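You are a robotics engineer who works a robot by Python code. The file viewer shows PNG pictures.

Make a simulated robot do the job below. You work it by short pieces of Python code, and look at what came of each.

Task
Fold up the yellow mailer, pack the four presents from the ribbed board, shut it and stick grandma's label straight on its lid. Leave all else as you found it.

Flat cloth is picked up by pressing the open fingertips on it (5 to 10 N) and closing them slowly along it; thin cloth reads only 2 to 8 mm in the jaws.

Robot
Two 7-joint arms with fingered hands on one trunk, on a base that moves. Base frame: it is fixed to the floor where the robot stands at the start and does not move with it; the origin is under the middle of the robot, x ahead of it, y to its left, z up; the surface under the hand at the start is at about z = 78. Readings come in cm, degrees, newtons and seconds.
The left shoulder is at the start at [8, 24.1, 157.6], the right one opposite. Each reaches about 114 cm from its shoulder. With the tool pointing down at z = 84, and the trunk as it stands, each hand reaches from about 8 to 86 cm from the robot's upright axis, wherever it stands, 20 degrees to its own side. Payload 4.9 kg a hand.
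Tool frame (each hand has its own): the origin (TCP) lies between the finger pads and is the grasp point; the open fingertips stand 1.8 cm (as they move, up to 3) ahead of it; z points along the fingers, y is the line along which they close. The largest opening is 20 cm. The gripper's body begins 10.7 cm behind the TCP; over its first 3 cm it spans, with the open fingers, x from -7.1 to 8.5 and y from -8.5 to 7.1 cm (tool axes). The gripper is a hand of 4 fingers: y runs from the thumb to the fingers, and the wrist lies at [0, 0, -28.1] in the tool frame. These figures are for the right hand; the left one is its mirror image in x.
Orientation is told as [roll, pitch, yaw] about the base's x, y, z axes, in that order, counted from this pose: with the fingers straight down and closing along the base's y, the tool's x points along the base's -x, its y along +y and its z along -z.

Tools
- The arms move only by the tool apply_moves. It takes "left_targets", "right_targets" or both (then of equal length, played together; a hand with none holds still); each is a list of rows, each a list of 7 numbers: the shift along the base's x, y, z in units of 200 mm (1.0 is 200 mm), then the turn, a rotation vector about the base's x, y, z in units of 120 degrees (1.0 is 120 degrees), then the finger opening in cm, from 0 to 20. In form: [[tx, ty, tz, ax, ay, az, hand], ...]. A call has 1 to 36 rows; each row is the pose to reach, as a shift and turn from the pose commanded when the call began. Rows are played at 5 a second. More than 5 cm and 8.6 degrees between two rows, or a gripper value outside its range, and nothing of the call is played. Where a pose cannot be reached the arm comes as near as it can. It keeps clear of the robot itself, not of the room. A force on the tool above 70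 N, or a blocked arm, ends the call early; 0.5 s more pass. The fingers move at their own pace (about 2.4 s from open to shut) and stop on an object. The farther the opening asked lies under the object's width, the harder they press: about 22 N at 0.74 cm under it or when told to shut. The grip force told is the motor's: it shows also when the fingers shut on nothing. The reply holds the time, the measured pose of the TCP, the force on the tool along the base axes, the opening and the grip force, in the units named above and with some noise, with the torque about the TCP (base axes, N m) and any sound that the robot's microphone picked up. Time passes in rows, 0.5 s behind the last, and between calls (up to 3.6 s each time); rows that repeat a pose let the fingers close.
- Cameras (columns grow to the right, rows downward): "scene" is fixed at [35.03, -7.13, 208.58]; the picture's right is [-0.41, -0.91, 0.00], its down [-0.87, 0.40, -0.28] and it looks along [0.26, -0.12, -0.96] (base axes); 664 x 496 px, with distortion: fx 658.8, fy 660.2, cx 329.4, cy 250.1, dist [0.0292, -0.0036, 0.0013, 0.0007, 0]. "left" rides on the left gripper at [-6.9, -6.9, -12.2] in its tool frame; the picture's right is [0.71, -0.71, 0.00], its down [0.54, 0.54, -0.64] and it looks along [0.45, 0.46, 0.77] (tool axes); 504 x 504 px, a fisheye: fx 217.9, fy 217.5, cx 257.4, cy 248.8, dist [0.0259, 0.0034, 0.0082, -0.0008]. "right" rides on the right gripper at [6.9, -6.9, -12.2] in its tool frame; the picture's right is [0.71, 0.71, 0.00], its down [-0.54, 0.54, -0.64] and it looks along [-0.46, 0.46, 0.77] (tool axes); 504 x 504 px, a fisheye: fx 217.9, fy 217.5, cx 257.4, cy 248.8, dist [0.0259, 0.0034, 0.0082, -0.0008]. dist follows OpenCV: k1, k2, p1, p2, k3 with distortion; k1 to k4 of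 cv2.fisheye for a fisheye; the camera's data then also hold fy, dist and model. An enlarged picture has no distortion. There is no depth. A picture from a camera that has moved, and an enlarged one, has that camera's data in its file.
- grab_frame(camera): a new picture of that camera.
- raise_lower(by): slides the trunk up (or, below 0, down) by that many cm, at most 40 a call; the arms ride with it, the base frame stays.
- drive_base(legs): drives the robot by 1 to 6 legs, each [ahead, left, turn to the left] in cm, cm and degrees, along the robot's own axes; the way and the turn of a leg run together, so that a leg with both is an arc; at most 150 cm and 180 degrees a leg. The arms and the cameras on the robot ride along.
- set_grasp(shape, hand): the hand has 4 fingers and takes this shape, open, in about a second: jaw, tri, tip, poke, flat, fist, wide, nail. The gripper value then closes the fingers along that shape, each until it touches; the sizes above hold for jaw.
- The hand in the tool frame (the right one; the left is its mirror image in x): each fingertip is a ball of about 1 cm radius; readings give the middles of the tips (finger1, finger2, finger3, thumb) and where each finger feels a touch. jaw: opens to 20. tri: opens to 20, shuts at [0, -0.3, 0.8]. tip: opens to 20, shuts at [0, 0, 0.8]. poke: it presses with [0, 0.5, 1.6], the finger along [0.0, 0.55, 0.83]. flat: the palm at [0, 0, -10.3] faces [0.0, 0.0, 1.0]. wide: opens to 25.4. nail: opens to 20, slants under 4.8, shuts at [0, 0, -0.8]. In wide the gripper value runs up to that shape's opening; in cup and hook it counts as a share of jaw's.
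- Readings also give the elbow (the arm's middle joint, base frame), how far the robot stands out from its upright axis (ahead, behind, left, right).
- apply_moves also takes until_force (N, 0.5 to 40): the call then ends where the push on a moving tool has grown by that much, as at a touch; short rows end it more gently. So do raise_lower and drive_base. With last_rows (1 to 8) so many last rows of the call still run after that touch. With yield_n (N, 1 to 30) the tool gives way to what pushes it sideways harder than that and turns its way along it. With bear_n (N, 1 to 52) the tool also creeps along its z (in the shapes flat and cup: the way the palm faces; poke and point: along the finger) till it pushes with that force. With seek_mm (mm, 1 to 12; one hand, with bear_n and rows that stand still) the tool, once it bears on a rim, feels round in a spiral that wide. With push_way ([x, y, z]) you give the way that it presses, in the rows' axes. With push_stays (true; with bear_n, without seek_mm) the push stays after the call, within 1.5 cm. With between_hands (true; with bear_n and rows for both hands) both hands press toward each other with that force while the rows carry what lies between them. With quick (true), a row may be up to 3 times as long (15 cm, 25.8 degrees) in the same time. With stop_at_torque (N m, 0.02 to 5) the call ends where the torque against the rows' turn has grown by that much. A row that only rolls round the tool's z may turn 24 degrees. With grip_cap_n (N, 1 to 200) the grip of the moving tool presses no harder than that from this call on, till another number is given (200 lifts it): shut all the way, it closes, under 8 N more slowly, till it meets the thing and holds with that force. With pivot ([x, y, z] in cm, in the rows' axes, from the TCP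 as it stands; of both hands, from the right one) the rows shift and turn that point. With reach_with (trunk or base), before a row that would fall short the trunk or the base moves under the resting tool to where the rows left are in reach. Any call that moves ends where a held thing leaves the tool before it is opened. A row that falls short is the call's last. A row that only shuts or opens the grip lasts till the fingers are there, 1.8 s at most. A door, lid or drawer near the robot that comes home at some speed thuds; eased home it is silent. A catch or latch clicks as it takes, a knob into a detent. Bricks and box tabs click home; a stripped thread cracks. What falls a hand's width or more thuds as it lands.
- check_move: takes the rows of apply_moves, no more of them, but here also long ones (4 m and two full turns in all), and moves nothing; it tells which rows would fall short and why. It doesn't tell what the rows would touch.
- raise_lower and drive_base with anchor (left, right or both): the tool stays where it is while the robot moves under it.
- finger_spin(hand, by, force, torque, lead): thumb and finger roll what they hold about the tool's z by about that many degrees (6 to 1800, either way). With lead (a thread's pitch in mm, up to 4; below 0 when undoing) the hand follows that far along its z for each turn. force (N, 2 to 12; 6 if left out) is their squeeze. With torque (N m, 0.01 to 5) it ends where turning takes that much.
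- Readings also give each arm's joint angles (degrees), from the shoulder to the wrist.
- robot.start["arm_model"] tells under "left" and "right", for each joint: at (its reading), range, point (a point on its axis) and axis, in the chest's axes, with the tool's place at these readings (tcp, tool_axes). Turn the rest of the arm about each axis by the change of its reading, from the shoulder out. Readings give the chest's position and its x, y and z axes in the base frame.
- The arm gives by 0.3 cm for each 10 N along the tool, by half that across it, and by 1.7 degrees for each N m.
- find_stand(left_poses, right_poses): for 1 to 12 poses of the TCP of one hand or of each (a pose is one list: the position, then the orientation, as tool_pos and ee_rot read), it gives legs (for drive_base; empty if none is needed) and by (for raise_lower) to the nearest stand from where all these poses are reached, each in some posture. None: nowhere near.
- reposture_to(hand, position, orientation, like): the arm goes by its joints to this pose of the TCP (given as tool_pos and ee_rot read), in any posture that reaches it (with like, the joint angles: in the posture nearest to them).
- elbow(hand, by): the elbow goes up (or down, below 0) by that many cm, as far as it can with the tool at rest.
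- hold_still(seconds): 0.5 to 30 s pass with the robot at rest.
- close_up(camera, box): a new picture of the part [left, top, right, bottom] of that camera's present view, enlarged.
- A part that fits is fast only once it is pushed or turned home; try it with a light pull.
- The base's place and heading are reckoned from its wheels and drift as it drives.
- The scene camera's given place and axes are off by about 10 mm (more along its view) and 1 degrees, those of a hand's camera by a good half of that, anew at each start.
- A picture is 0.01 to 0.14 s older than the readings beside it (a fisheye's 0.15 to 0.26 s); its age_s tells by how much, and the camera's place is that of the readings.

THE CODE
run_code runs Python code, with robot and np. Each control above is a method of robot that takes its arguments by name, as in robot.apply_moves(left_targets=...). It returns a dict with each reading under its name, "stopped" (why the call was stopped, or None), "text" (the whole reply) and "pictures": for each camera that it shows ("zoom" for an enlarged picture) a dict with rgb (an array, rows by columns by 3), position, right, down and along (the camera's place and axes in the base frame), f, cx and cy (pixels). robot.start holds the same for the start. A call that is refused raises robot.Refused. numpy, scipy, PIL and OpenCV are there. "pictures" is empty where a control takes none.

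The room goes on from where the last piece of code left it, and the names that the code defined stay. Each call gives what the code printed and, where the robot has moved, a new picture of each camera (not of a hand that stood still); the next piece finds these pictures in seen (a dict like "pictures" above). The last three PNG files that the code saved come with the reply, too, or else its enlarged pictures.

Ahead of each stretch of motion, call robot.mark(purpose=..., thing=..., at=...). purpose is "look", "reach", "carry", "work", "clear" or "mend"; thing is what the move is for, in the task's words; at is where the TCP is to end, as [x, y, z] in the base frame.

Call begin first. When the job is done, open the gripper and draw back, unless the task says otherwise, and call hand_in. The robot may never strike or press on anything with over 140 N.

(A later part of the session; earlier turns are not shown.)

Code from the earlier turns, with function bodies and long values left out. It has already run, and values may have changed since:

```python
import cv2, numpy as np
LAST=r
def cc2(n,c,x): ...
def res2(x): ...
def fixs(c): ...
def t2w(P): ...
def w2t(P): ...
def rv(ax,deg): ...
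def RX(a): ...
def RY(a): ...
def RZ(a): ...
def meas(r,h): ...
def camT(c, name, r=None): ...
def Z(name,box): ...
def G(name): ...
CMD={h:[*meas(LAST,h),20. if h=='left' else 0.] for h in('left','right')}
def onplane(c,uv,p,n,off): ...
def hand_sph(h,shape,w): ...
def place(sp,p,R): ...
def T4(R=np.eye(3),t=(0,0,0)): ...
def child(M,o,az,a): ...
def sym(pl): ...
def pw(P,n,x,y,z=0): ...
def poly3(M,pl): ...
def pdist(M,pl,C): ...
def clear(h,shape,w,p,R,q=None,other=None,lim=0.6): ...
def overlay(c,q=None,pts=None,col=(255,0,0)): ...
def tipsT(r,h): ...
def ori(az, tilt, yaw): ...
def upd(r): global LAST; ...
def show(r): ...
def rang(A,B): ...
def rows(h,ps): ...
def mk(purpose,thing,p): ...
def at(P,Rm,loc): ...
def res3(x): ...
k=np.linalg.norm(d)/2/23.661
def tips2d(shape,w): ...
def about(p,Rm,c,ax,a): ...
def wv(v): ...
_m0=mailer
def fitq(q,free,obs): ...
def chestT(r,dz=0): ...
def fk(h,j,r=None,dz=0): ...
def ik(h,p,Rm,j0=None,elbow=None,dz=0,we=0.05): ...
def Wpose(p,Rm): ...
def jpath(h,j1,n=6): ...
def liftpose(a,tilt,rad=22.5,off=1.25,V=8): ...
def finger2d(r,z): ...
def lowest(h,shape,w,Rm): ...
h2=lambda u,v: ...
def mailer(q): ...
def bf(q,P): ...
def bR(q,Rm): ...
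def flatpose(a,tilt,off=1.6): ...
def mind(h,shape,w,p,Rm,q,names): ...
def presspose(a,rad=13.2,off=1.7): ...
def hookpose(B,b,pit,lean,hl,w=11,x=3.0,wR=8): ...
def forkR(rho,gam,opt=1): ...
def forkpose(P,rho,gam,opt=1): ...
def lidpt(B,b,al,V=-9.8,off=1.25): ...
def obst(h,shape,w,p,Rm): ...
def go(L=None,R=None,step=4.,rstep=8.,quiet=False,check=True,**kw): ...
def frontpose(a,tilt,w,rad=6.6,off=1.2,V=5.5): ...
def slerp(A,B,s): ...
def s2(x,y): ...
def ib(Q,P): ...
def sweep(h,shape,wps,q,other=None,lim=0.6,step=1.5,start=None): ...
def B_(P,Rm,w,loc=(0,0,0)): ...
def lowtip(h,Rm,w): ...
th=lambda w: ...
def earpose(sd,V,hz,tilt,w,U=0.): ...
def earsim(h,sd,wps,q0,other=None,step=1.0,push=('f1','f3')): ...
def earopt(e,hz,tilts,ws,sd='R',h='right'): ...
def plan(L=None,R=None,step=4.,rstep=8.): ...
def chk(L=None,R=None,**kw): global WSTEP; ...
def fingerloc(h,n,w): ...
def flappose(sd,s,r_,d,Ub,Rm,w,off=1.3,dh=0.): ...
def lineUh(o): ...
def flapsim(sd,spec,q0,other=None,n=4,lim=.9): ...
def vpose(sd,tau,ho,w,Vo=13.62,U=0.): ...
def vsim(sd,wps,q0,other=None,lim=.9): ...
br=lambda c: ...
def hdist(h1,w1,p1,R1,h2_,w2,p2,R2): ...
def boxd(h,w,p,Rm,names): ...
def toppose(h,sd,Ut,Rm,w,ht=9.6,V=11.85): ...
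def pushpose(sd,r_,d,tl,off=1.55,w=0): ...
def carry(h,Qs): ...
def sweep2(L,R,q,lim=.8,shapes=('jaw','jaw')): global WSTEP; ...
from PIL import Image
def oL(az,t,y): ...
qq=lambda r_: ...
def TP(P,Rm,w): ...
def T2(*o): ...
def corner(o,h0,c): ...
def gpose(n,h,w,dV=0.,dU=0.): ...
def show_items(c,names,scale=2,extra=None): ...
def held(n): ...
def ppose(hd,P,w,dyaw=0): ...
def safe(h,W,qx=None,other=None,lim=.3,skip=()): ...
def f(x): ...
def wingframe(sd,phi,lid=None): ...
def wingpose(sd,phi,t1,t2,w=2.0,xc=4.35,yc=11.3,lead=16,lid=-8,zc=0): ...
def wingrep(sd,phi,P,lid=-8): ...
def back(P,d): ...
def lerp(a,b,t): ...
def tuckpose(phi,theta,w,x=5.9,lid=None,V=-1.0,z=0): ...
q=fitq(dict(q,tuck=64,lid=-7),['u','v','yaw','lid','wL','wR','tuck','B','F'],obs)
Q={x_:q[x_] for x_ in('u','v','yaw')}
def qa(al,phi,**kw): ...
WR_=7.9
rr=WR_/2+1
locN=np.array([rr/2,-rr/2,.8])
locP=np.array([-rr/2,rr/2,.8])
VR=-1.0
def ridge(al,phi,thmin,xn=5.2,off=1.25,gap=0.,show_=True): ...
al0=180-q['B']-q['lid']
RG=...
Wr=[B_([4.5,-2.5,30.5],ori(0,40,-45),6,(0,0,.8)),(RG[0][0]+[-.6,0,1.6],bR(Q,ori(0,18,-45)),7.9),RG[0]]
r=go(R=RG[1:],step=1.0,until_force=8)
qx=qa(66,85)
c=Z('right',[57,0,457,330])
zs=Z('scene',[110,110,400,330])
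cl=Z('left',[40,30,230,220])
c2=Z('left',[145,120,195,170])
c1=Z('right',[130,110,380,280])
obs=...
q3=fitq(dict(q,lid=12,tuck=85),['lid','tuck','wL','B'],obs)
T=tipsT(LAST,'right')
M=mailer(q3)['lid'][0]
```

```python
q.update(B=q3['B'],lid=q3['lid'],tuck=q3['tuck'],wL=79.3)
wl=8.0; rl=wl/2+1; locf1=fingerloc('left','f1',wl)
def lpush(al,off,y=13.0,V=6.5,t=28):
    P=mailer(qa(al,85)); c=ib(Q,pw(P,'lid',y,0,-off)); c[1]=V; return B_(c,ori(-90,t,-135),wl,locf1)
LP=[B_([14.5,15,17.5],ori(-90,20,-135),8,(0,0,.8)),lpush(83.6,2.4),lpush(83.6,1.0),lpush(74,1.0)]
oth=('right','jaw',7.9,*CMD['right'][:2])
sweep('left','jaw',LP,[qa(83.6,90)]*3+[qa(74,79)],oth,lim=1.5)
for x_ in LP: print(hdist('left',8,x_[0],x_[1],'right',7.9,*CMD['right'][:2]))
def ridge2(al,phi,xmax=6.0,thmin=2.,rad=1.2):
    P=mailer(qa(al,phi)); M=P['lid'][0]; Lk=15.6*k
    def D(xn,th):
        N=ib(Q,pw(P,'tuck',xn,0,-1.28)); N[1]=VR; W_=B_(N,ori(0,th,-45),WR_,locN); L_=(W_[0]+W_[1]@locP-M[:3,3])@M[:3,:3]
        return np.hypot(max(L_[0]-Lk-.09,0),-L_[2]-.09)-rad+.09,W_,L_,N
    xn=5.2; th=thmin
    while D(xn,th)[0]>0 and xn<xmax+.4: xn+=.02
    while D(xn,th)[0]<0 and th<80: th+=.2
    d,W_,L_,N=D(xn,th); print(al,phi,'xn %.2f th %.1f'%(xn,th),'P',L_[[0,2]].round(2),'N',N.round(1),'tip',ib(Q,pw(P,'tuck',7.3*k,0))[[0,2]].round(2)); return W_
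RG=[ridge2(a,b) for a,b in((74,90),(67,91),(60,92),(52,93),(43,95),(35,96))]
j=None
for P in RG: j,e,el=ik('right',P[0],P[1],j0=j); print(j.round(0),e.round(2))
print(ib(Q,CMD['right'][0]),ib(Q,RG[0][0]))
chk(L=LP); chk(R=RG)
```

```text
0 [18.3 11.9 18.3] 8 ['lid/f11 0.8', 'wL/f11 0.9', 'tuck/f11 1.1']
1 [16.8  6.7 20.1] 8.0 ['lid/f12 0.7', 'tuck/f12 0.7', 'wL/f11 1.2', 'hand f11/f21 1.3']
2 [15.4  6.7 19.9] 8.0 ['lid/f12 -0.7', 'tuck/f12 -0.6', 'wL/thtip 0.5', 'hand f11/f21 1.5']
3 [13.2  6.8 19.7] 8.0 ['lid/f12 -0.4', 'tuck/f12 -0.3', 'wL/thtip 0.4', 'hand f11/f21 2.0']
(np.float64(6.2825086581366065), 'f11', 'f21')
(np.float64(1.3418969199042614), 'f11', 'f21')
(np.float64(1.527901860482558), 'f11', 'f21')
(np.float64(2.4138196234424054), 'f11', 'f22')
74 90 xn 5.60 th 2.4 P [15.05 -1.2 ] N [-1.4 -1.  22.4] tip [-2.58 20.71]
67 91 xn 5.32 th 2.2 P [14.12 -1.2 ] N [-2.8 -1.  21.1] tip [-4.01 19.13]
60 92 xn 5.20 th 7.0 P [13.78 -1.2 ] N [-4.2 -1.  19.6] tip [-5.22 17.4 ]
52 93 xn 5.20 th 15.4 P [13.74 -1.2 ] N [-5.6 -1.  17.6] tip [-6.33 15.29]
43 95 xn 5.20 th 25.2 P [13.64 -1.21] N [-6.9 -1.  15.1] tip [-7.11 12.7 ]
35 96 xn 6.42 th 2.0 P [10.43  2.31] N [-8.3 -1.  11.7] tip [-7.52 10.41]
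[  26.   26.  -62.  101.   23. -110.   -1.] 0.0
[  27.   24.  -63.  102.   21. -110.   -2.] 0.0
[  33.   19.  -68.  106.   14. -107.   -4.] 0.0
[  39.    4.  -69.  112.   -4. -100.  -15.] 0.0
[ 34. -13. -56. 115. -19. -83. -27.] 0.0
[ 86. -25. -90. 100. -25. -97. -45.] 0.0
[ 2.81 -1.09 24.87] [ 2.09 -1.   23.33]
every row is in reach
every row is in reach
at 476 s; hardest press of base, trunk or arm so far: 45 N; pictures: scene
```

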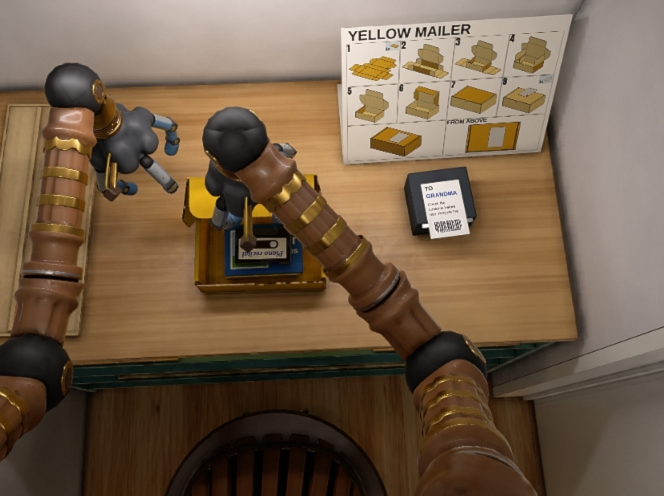

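```python
def lpush(al,off,y=12.0,V=8.3,t=34):
    P=mailer(qa(al,85)); c=ib(Q,pw(P,'lid',y,0,-off)); c[1]=V; return B_(c,ori(-90,t,-135),wl,locf1)
LP=[lerp(tuple(CMD['left']),lpush(83.6,3.2),.55),lpush(83.6,2.8),lpush(83.6,1.3),lpush(74.5,1.0)]
LP[0]=(LP[0][0]+[.8,0,.5],LP[0][1],8)
sweep('left','jaw',LP,[qa(83.6,90)]*3+[qa(74.5,79)],oth,lim=1.0)
for x_ in LP: print(hdist('left',8,x_[0],x_[1],'right',7.9,*CMD['right'][:2]))
safe('left',LP[:2],qx=qa(83.6,90),other=oth,lim=.2)
mk('mend','lid (lags behind the right fingers)',LP[-1][0])
r=go(L=LP[:2],step=3,quiet=True)
r=go(L=LP[2:],step=.8,until_force=6)
qx=qa(74.5,79)
zs=Z('scene',[110,110,400,330]); overlay(zs,qx).resize((1328,996),Image.LANCZOS).save('a.png')
c=Z('right',[130,90,380,280]); overlay(dict(c,rgb=np.array(br(c))),qx).resize((1008,1008),Image.LANCZOS).save('c.png')
cl=G('left'); overlay(dict(cl,rgb=np.array(br(cl))),qx).resize((1008,1008),Image.LANCZOS).save('b.png')
```

```text
0 [18.2 12.3 17.1] 8 ['lid/f11 0.9', 'wL/f11 0.9']
1 [17.3  8.4 18.8] 8.0 ['lid/f11 0.7', 'tuck/f11 0.7', 'wL/f11 0.9']
2 [15.8  8.4 18.6] 8.0 ['lid/f11 -0.6', 'tuck/f11 -0.6', 'wL/f12 0.7']
3 [13.6  8.4 18.4] 8.0 ['lid/f12 -0.4', 'tuck/f11 -0.3', 'wL/f12 0.8']
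(np.float64(7.231746157387967), 'f11', 'f21')
(np.float64(4.053853776623347), 'f11', 'f21')
(np.float64(4.110373935234909), 'f11', 'f21')
(np.float64(4.626411208976625), 'f11', 'f22')
t 478.9 stopped: None trunk 156.52
left jaw p [13.75  8.47 18.42] z [-0.01 -0.56 -0.83] y [ 0.7 -0.6  0.4] F [ 2.03  1.67 -0.6 ] w 7.87 g 0.0 
    j [3.6, 19.8, -4.4, 81.5, 36.4, -99.1, -38.9] elbow [-27.58  25.02  37.86]
right jaw p [ 6.18 -4.17 24.8 ] z [ 0.12  0.   -0.99] y [0.71 0.7  0.09] F [-0.98  0.04  0.8 ] w 7.9 g 0.0 
    j [27.3, 25.3, -63.5, 105.2, 19.7, -109.7, -1.2] elbow [-26.24 -30.45  38.79]
  > left_touch: [[-7.33, -0.75, -0.85], -, -, -]
  > right_touch: [[4.93, -0.66, 1.97], -, -, -]
  > left joints allow a turn about the tool's z of: [140.0, -220.0]
  > heard: click, click
  > hardest press of base, trunk or arm so far: 45 N
at 479 s; hardest press of base, trunk or arm so far: 45 N; pictures: scene, left, a.png, c.png, b.png
```

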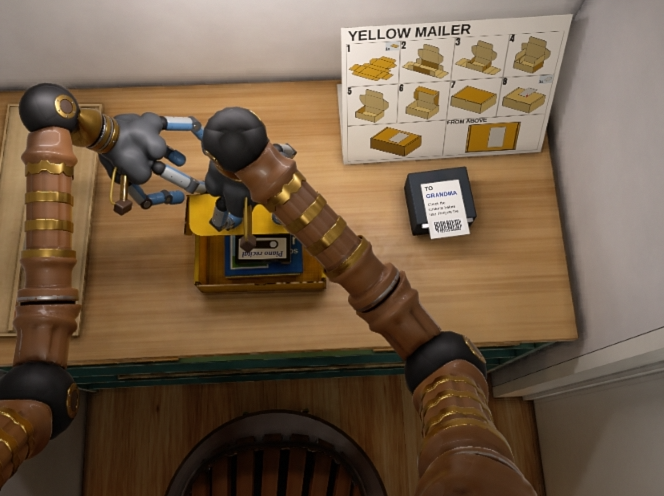

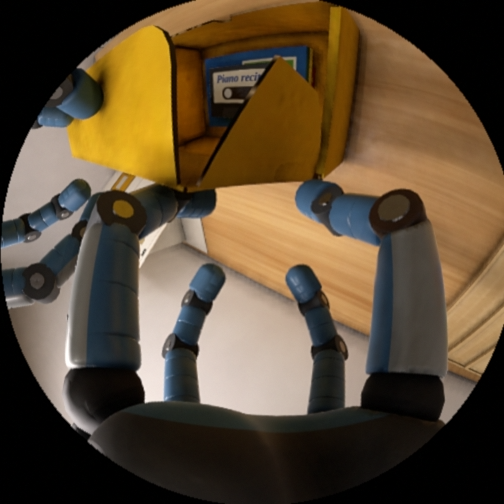

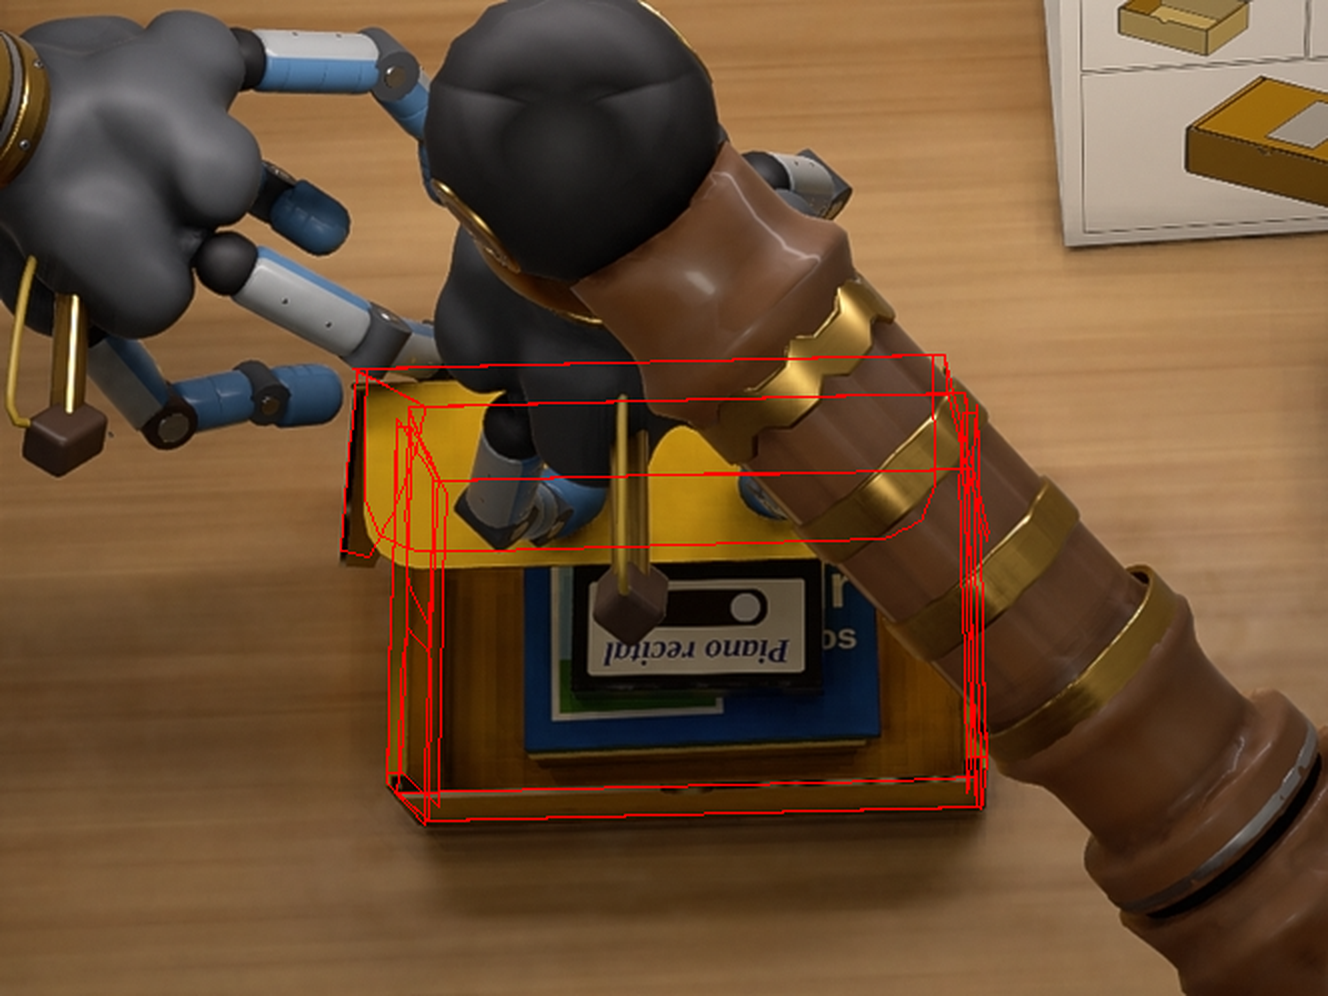

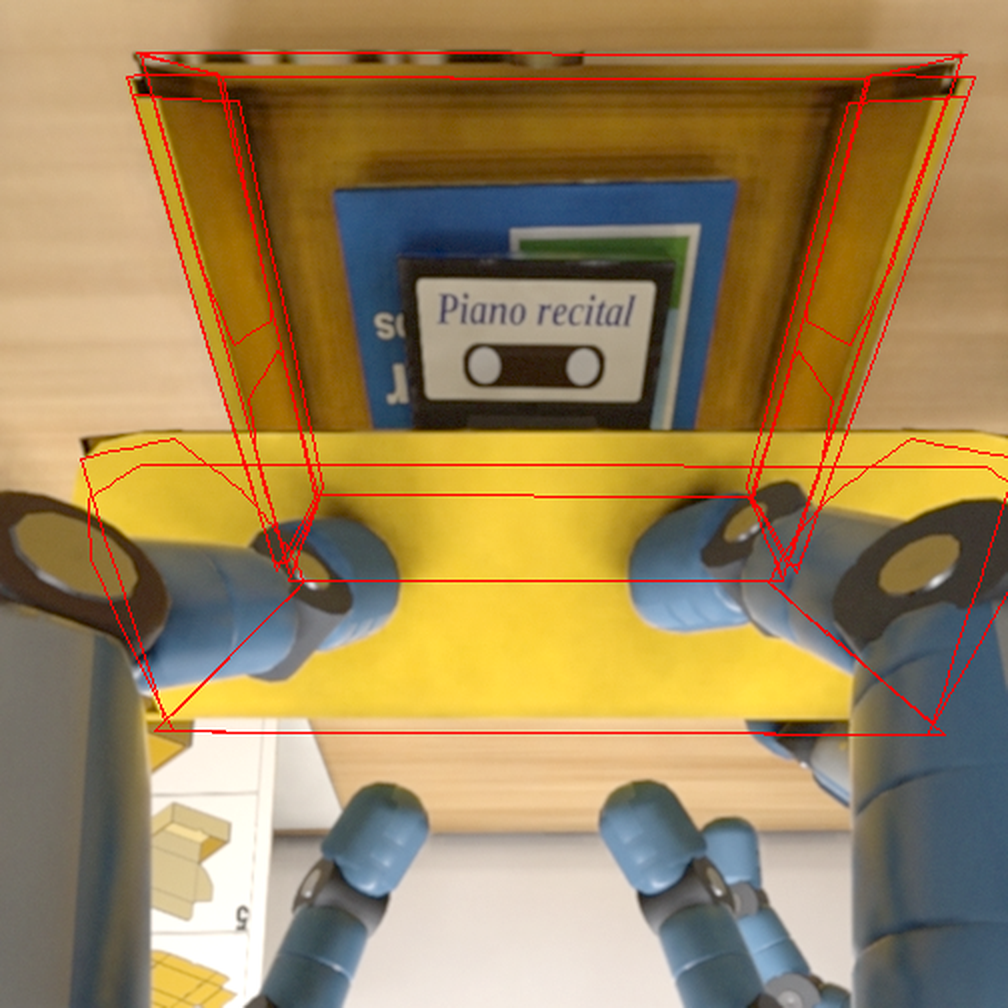

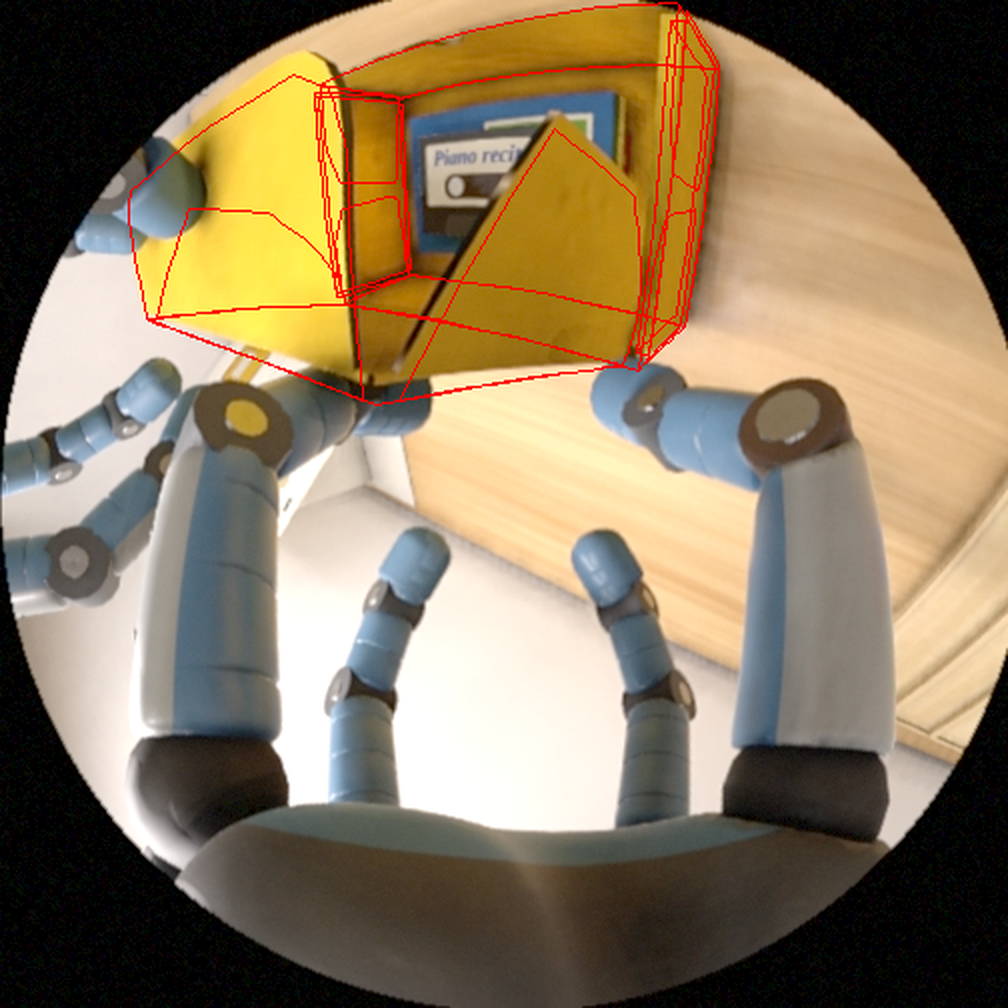

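```python
c2=Z('left',[285,80,365,200]); br(c2).resize((1008,1008),Image.LANCZOS).save('b.png')
c1=Z('right',[150,60,380,200]); br(c1).resize((1008,1008),Image.LANCZOS).save('c.png')
z2=Z('scene',[180,200,340,305]); br(z2).resize((1328,996),Image.LANCZOS).save('a.png')
obs=[(zs,('lid',15.6,11.4),h2(352,385)),(zs,('wL',6.95,-12.5),h2(341,561)),(zs,('tuck',7.3,8.9),h2(415,566)),(cl,('wL',6.95,-12.5),h2(553,115)),(cl,('lid',15.6,11.4),h2(374,381)),(c,('wR',6.95,12.5),h2(81,440))]
q3=fitq(qa(72,78),['lid','tuck','wL','wR','B'],obs); print(180-q3['B']-q3['lid'])
```

```text
{'lid': 19.49, 'tuck': 78.08, 'wL': 80.22, 'wR': 78.96, 'B': 87.02} rms 1.01
73.4888959045274
at 479 s; hardest press of base, trunk or arm so far: 45 N; pictures: b.png, c.png, a.png
```

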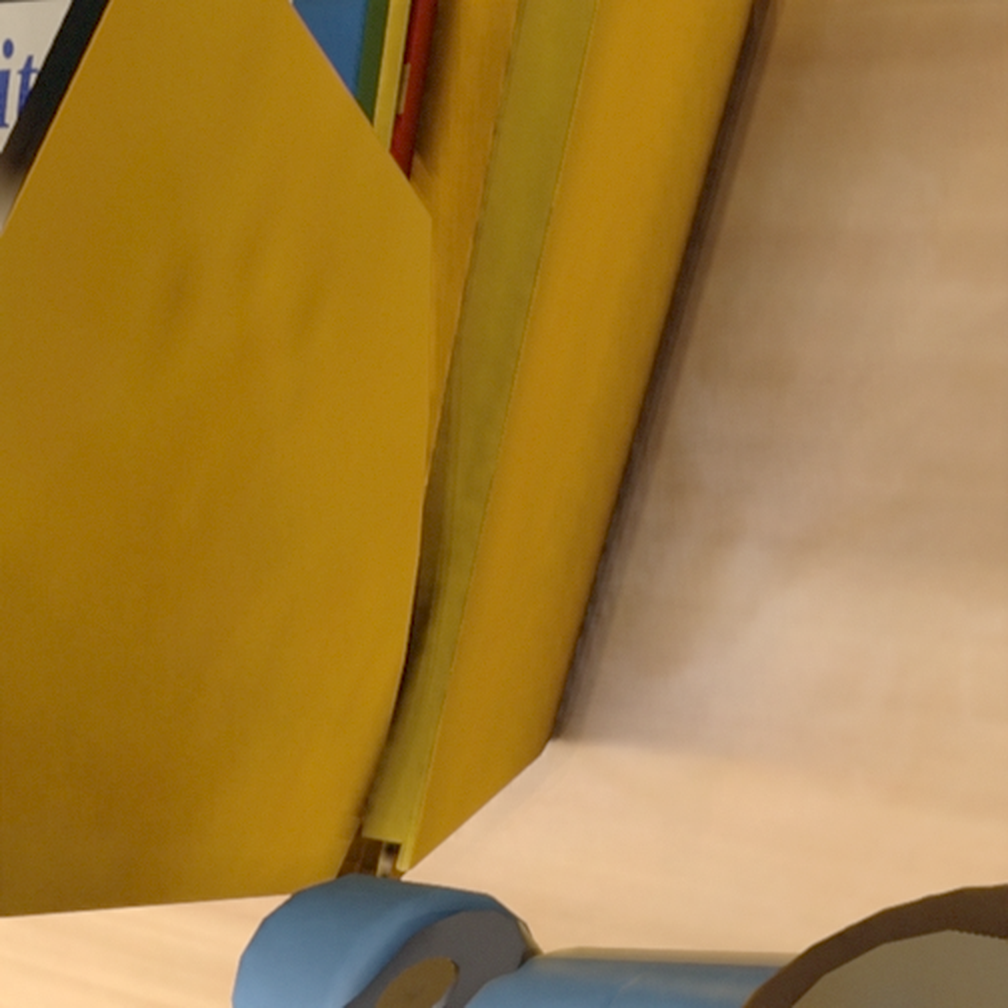

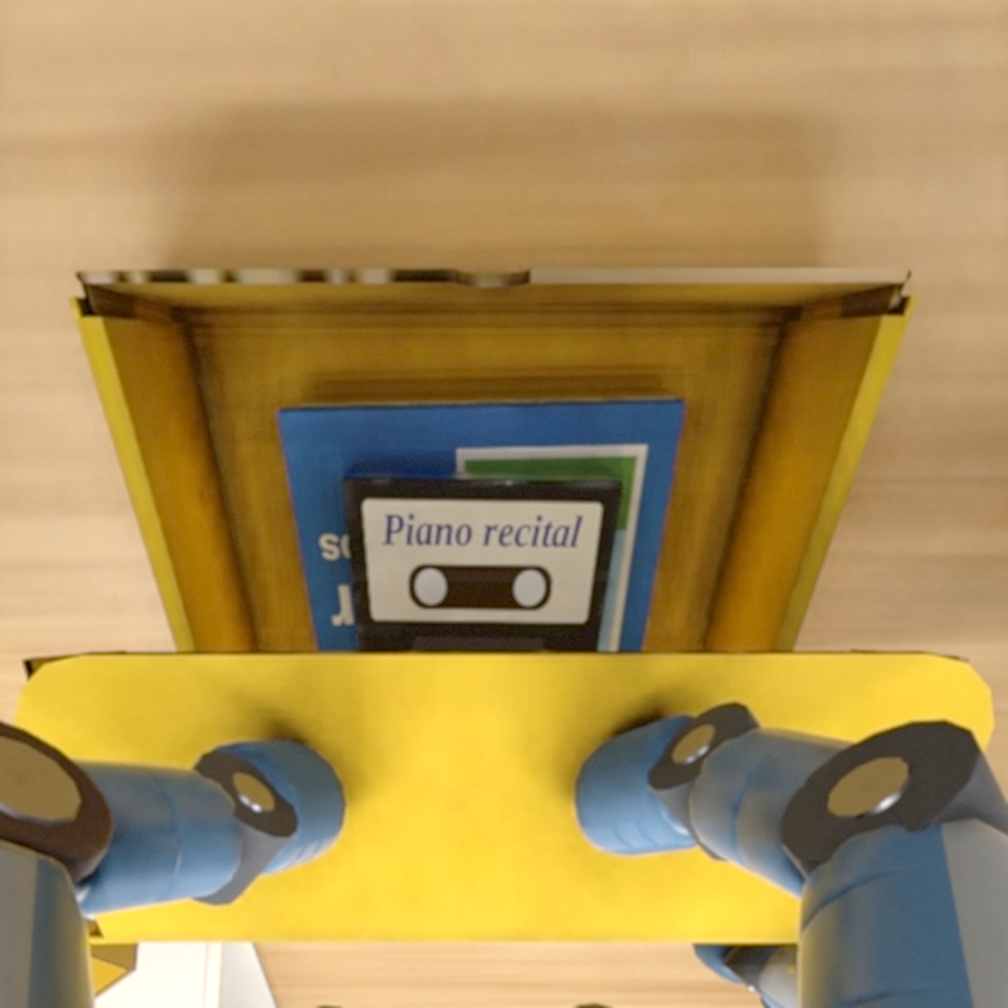

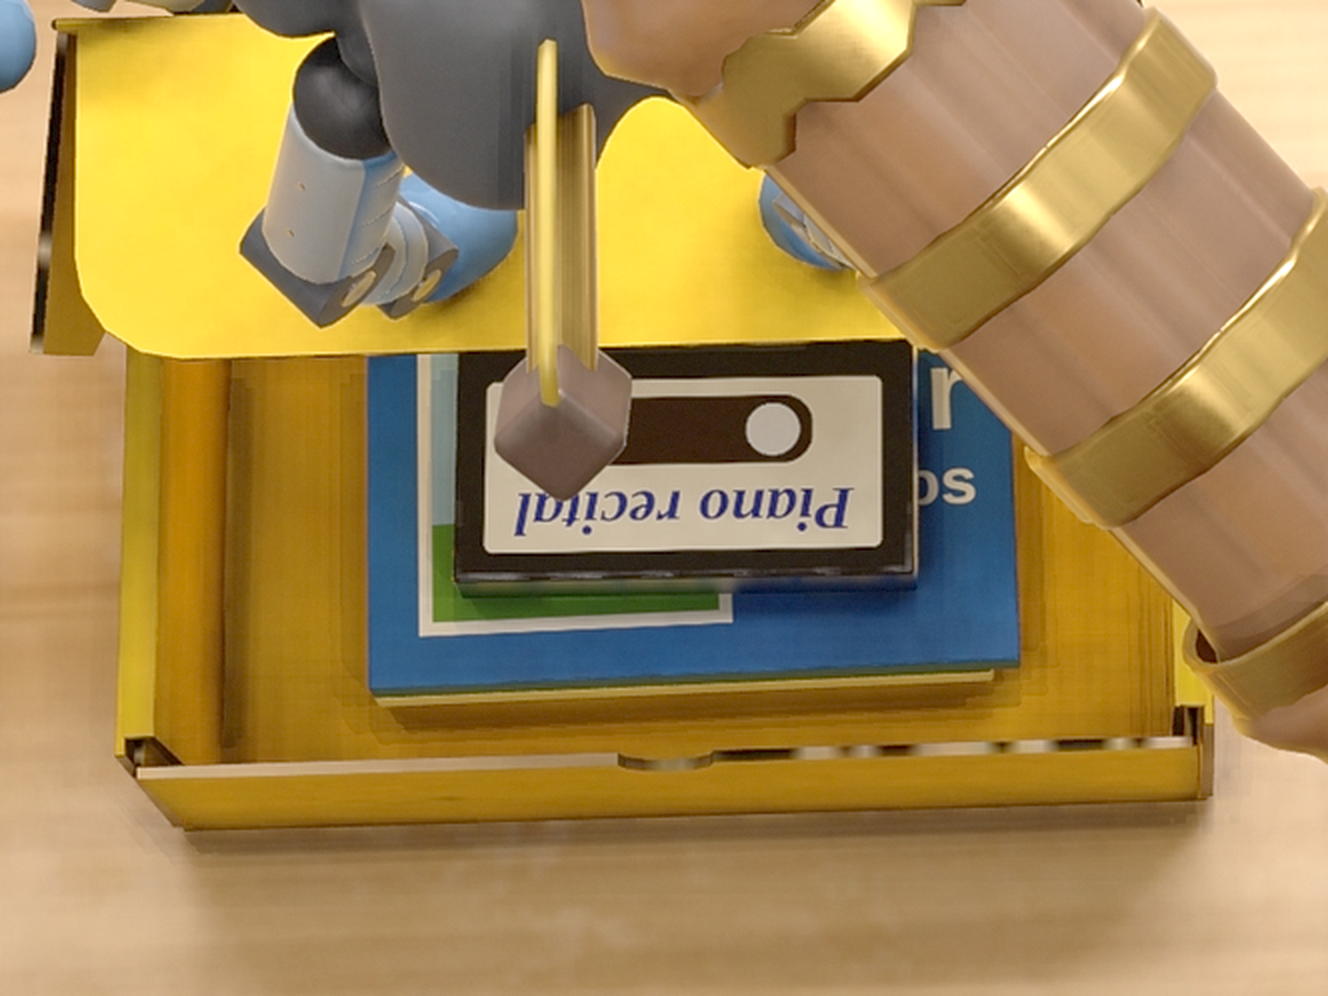

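```python
import inspect
q=dict(q3)
cs=G('scene'); cl=G('left'); cr=G('right')
overlay(cs,q).resize((1328,992)).save('a.png'); Image.fromarray(cl['rgb']).resize((1008,1008)).save('b.png'); Image.fromarray(cr['rgb']).resize((1008,1008)).save('c.png')
show(LAST)
```

```text
t 478.9 stopped: None trunk 156.52
left jaw p [13.75  8.47 18.42] z [-0.01 -0.56 -0.83] y [ 0.7 -0.6  0.4] F [ 2.03  1.67 -0.6 ] w 7.87 g 0.0 
    j [3.6, 19.8, -4.4, 81.5, 36.4, -99.1, -38.9] elbow [-27.58  25.02  37.86]
right jaw p [ 6.18 -4.17 24.8 ] z [ 0.12  0.   -0.99] y [0.71 0.7  0.09] F [-0.98  0.04  0.8 ] w 7.9 g 0.0 
    j [27.3, 25.3, -63.5, 105.2, 19.7, -109.7, -1.2] elbow [-26.24 -30.45  38.79]
  > left_touch: [[-7.33, -0.75, -0.85], -, -, -]
  > right_touch: [[4.93, -0.66, 1.97], -, -, -]
  > left joints allow a turn about the tool's z of: [140.0, -220.0]
  > heard: click, click
  > hardest press of base, trunk or arm so far: 45 N
at 479 s; hardest press of base, trunk or arm so far: 45 N; pictures: a.png, b.png, c.png
```

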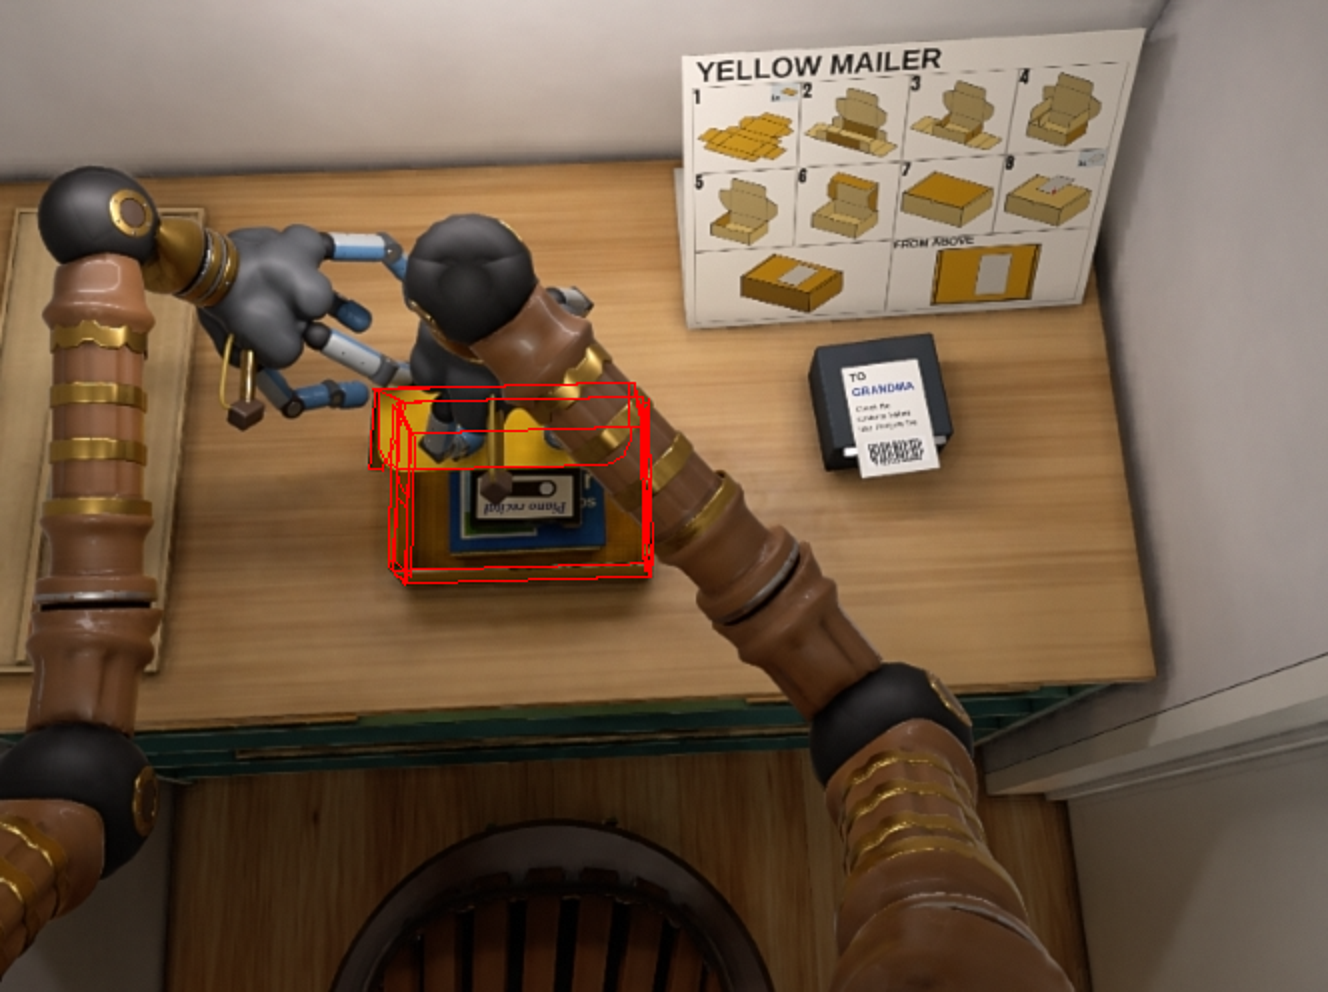

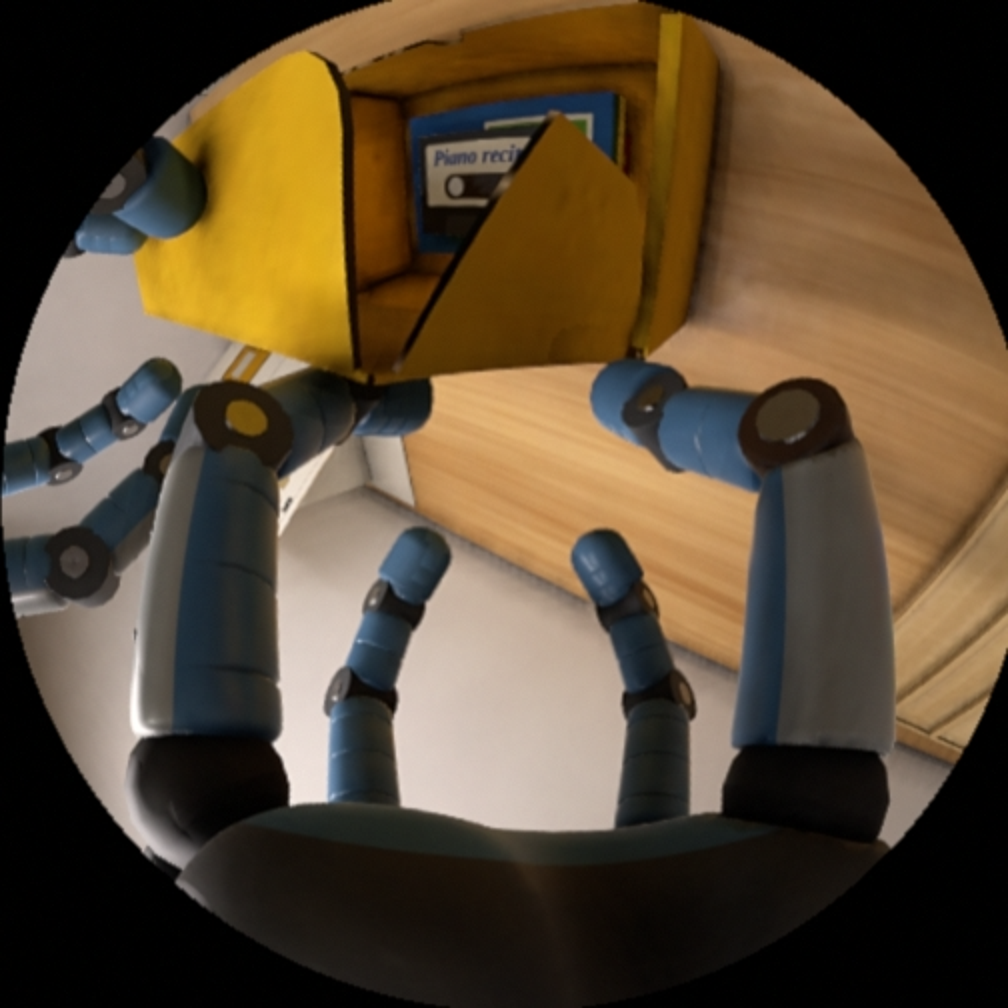

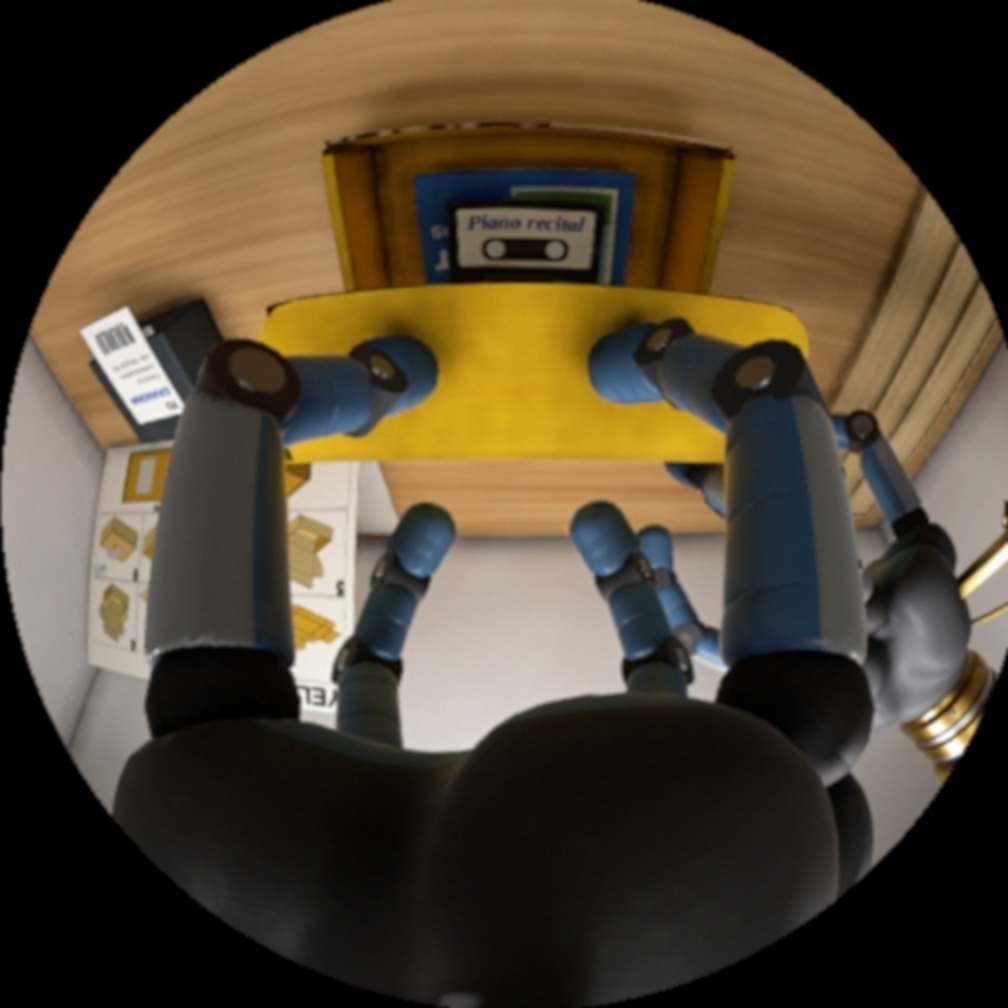

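```python
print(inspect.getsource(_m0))
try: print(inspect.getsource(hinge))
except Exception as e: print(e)
P=mailer(q)
for n in ['lid','tuck','wL','wR','B','F','sL','sR']:
    if n in P: print(n,[ib(Q,p).round(1).tolist() for p in poly3(*P[n])])
print(list(P))
print(tipsT(LAST,'right'), [ib(Q,t) for t in tipsT(LAST,'right')])
print([ib(Q,t) for t in tipsT(LAST,'left')])
```

```text
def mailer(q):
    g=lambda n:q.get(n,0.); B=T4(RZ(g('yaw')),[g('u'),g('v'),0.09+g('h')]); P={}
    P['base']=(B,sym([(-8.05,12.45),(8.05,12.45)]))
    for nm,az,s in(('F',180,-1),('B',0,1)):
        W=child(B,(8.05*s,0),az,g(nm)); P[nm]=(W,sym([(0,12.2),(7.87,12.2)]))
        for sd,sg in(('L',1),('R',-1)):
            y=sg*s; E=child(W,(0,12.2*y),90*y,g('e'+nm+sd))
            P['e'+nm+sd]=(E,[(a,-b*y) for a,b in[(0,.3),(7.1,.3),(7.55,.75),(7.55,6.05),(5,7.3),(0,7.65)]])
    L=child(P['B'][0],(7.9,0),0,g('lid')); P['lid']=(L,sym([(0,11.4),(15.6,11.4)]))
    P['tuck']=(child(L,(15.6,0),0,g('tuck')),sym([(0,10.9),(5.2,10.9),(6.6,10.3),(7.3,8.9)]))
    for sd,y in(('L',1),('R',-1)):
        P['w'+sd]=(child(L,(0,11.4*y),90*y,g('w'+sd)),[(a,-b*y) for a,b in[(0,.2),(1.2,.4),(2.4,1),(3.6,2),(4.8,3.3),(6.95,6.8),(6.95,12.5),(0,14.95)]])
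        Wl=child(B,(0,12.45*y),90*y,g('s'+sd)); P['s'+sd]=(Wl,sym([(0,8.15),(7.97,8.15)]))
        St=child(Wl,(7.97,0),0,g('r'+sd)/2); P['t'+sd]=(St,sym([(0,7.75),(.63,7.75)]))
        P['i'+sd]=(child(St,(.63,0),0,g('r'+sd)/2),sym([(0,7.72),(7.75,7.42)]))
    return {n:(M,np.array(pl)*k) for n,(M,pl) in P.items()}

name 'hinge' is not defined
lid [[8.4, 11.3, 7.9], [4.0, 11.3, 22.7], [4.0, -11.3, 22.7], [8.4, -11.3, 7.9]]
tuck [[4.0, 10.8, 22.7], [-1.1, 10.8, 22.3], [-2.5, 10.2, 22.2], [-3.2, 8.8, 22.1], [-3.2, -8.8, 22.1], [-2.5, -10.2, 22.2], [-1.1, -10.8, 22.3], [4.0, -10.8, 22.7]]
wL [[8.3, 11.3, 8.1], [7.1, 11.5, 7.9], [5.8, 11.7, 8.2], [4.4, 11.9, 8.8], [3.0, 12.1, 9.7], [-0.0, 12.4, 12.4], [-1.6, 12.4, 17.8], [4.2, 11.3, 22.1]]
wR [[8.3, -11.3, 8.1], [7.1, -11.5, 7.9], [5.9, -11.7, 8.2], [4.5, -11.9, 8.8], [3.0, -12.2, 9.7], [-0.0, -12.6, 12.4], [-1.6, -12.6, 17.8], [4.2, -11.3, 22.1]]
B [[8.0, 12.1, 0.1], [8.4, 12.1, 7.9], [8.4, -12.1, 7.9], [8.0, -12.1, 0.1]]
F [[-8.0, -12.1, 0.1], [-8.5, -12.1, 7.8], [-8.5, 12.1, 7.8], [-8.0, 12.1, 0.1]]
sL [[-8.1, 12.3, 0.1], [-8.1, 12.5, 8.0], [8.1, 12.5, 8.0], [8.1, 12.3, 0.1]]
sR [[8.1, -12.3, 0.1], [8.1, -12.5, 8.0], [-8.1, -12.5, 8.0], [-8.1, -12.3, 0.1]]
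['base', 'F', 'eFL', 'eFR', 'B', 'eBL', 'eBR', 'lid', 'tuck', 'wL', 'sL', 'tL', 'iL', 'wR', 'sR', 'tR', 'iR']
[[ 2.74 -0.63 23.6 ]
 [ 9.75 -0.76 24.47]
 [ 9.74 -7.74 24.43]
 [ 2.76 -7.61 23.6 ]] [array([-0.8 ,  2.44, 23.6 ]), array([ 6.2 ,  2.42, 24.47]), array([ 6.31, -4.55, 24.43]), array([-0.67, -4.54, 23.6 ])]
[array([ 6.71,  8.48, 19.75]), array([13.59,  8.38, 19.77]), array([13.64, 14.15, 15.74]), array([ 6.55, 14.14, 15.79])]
at 479 s; hardest press of base, trunk or arm so far: 45 N; pictures: none, as the robot has not moved
```

```python
def ridge3(al,phi,xn=5.2,xmax=6.2,thmin=2.,rad=1.2,pr=True):
    P=mailer(qa(al,phi)); M=P['lid'][0]; Lk=15.6*k
    def D(xn,th):
        N=ib(Q,pw(P,'tuck',xn,0,-1.25)); N[1]=VR; W_=B_(N,ori(0,th,-45),WR_,locN); L_=(W_[0]+W_[1]@locP-M[:3,3])@M[:3,:3]
        ex=max(L_[0]-Lk-.09,0); ez=-L_[2]-.09
        d=np.hypot(ex,ez) if ez>0 else (ex if ex>0 else ez)
        return d-rad+.09,W_,L_,N
    th=thmin
    while D(xn,th)[0]>0 and xn<xmax: xn+=.02
    while D(xn,th)[0]<0 and th<80: th+=.2
    d,W_,L_,N=D(xn,th)
    if pr: print(al,phi,'xn %.2f th %.1f d %.2f'%(xn,th,d),'P',L_[[0,2]].round(2),'N',N.round(1),'tip',ib(Q,pw(P,'tuck',7.3*k,0))[[0,2]].round(2),[s for s in clear('right','jaw',WR_,W_[0],W_[1],qa(al,phi),None,.4) if 'tip' not in s])
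    return W_
seq=[(73,88),(67,91),(60,92),(52,93),(43,95),(35,97),(28,98),(23,97)]
RW=[ridge3(a,p) for a,p in seq]
print(RW[0][0],CMD['right'][0])
wS=9.0
locNL=(fingerloc('left','f1',wS)+fingerloc('left','th',wS))/2
def lstop(U,h=6.8,V=1.5,t=8,az=-90): return B_((U,V,h),ori(az,t,-135),wS,locNL)
Ls=lstop(9.6)
print(Ls[0],[ib(Q,Ls[0]+Ls[1]@fingerloc('left',n,wS)).round(1) for n in('f1','f2','f3','th')])
for (a,p),W in zip(seq,RW):
    print(a,hdist('left',wS,Ls[0],Ls[1],'right',WR_,W[0],W[1]),clear('left','jaw',wS,Ls[0],Ls[1],qa(a,p),None,.6))
```

```text
73 88 xn 5.62 th 2.4 d 0.00 P [15.1 -1.2] N [-1.9 -1.  22.4] tip [-3.12 20.77] []
67 91 xn 5.32 th 2.2 d 0.00 P [14.09 -1.2 ] N [-3.  -1.  21.1] tip [-4.25 19.15] []
60 92 xn 5.20 th 7.0 d 0.00 P [13.75 -1.2 ] N [-4.4 -1.  19.5] tip [-5.47 17.42] []
52 93 xn 5.20 th 15.4 d 0.00 P [13.71 -1.2 ] N [-5.9 -1.  17.6] tip [-6.58 15.31] []
43 95 xn 5.20 th 25.0 d 0.00 P [13.59 -1.2 ] N [-7.1 -1.  15.1] tip [-7.36 12.72] []
35 97 xn 5.20 th 33.6 d 0.00 P [13.47 -1.2 ] N [-7.8 -1.  12.7] tip [-7.66 10.36] []
28 98 xn 5.20 th 40.8 d 0.00 P [13.4 -1.2] N [-8.2 -1.  10.7] tip [-7.72  8.35] []
23 97 xn 5.20 th 45.6 d 0.00 P [13.47 -1.2 ] N [-8.5 -1.   9.3] tip [-7.82  6.98] []
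[ 5.06 -4.11 23.33] [ 6.18 -4.17 24.8 ]
[17.02 -1.69  7.59] [array([ 9.6, -2.4,  7.3]), array([17.4, -2.4,  7.3]), array([17.4,  5.4,  6.3]), array([9.6, 5.4, 6.3])]
73 (np.float64(-0.4352875102895619), 'cam', 'f22') ['B/f12 -0.1', 'B/th2 -0.6', 'lid/cam -1.3', 'lid/f11 -0.4', 'lid/th1 -0.9', 'tuck/cam -0.1']
67 (np.float64(-1.717928832012121), 'cam', 'f2tip') ['B/f12 -0.1', 'B/th2 -0.6', 'lid/cam -1.3', 'lid/f12 -0.1', 'lid/th2 -0.6', 'tuck/cam -0.0']
60 (np.float64(-1.5611977450071093), 'cam', 'f22') ['B/f12 -0.1', 'B/th2 -0.6', 'lid/cam 0.4', 'lid/f12 -0.1', 'lid/th2 -0.6']
52 (np.float64(-0.19006279288080785), 'cam', 'f22') ['B/f12 -0.1', 'B/th2 -0.6', 'lid/f12 -0.1', 'lid/th2 -0.6']
43 (np.float64(1.7006501811926151), 'cam', 'f22') ['B/f12 -0.1', 'B/th2 -0.6', 'lid/f12 -0.1', 'lid/th2 -0.6']
35 (np.float64(3.5248148863495348), 'cam', 'f22') ['B/f12 -0.1', 'B/th2 -0.6', 'lid/f12 -0.1', 'lid/th2 -0.6']
28 (np.float64(5.145867844121586), 'cam', 'f22') ['B/f12 -0.1', 'B/th2 -0.6', 'lid/f12 -0.1', 'lid/th2 -0.6']
23 (np.float64(6.354123382863293), 'cam', 'f22') ['B/f12 -0.1', 'B/th2 -0.6', 'lid/f12 -0.1', 'lid/th2 -0.6']
at 479 s; hardest press of base, trunk or arm so far: 45 N; pictures: none, as the robot has not moved
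```

```python
L0=tuple(CMD['left']); Lh=lstop(12.6,h=8.0,V=2.5)
L1=(L0[0]+np.array([.3,0,0]),L0[1],L0[2])
L2=lerp((L0[0]+np.array([3.5,0,0]),L0[1],L0[2]),Lh,.25)
L3=lerp((L0[0]+np.array([3.5,0,0]),L0[1],L0[2]),Lh,.62)
LWp=[L1,L2,L3,Lh]
sweep2(LWp,RW[:4],[qa(a,p) for a,p in seq[:4]],lim=1.0)
chk(L=LWp,R=RW[:4]); print(Lh[0], Lh[0]+Lh[1]@np.array([0,0,-28.1]))
chk(R=RW)
```

```text
0 ['L:lid/f12 0.5', 'L:tuck/f11 0.5', 'R:lid/f2tip 0.1', 'R:tuck/f1tip 0.2']
1 ['L:hand f11/f21 2.0', 'R:tuck/f1tip 0.2', 'R:lid/f2tip 0.1']
2 ['L:hand f11/f21 2.7', 'R:tuck/f1tip 0.2', 'R:lid/f2tip 0.1']
3 ['L:hand cam/f21 1.9', 'R:tuck/f1tip 0.2', 'R:lid/f2tip 0.1']
every row is in reach
[20.04 -0.74  8.79] [20.1   3.17 36.62]
every row is in reach
at 479 s; hardest press of base, trunk or arm so far: 45 N; pictures: scene
```

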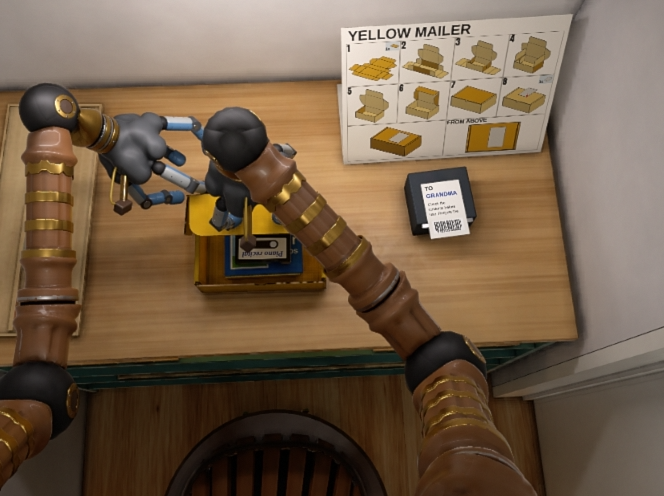

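```python
mk('work','yellow mailer lid',RW[3][0])
r=go(L=LWp,R=RW[:4],step=3.,rstep=7.,until_force=7)
```

```text
t 483.5 stopped: stopped in row 5 (right hand): the force on the tool changed by as much as was asked; the commanded pose now lies on the row's line, as far along as the tool got trunk 156.52
left jaw p [18.45  4.69 14.62] z [-0.   -0.39 -0.92] y [ 0.7  -0.66  0.28] F [ 0.72  0.07 -0.1 ] w 8.48 g 0.0 
    j [-1.5, 26.9, -9.1, 69.2, 26.8, -91.5, -34.5] elbow [-23.01  22.75  40.64]
right jaw p [ 3.54 -4.27 21.8 ] z [ 0.08  0.   -1.  ] y [0.72 0.7  0.06] F [1.38 0.87 3.3 ] w 7.77 g 0.1 
    j [29.5, 21.3, -64.9, 105.0, 17.9, -109.4, -2.8] elbow [-29.2  -29.96  37.6 ]
  > right_touch: [[4.92, 0.54, 1.98], [0.57, 4.35, 1.25], [-4.37, -0.57, 1.19], -]
  > left joints allow a turn about the tool's z of: [150.0, -220.0]
  > right joints allow a turn about the tool's z of: [190.0, -220.0]
  > hardest press of base, trunk or arm so far: 45 N
  > stopped in row 5 (right hand): the force on the tool changed by as much as was asked; the commanded pose now lies on the row's line, as far along as the tool got
at 483 s; hardest press of base, trunk or arm so far: 45 N; pictures: scene, right, left
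```

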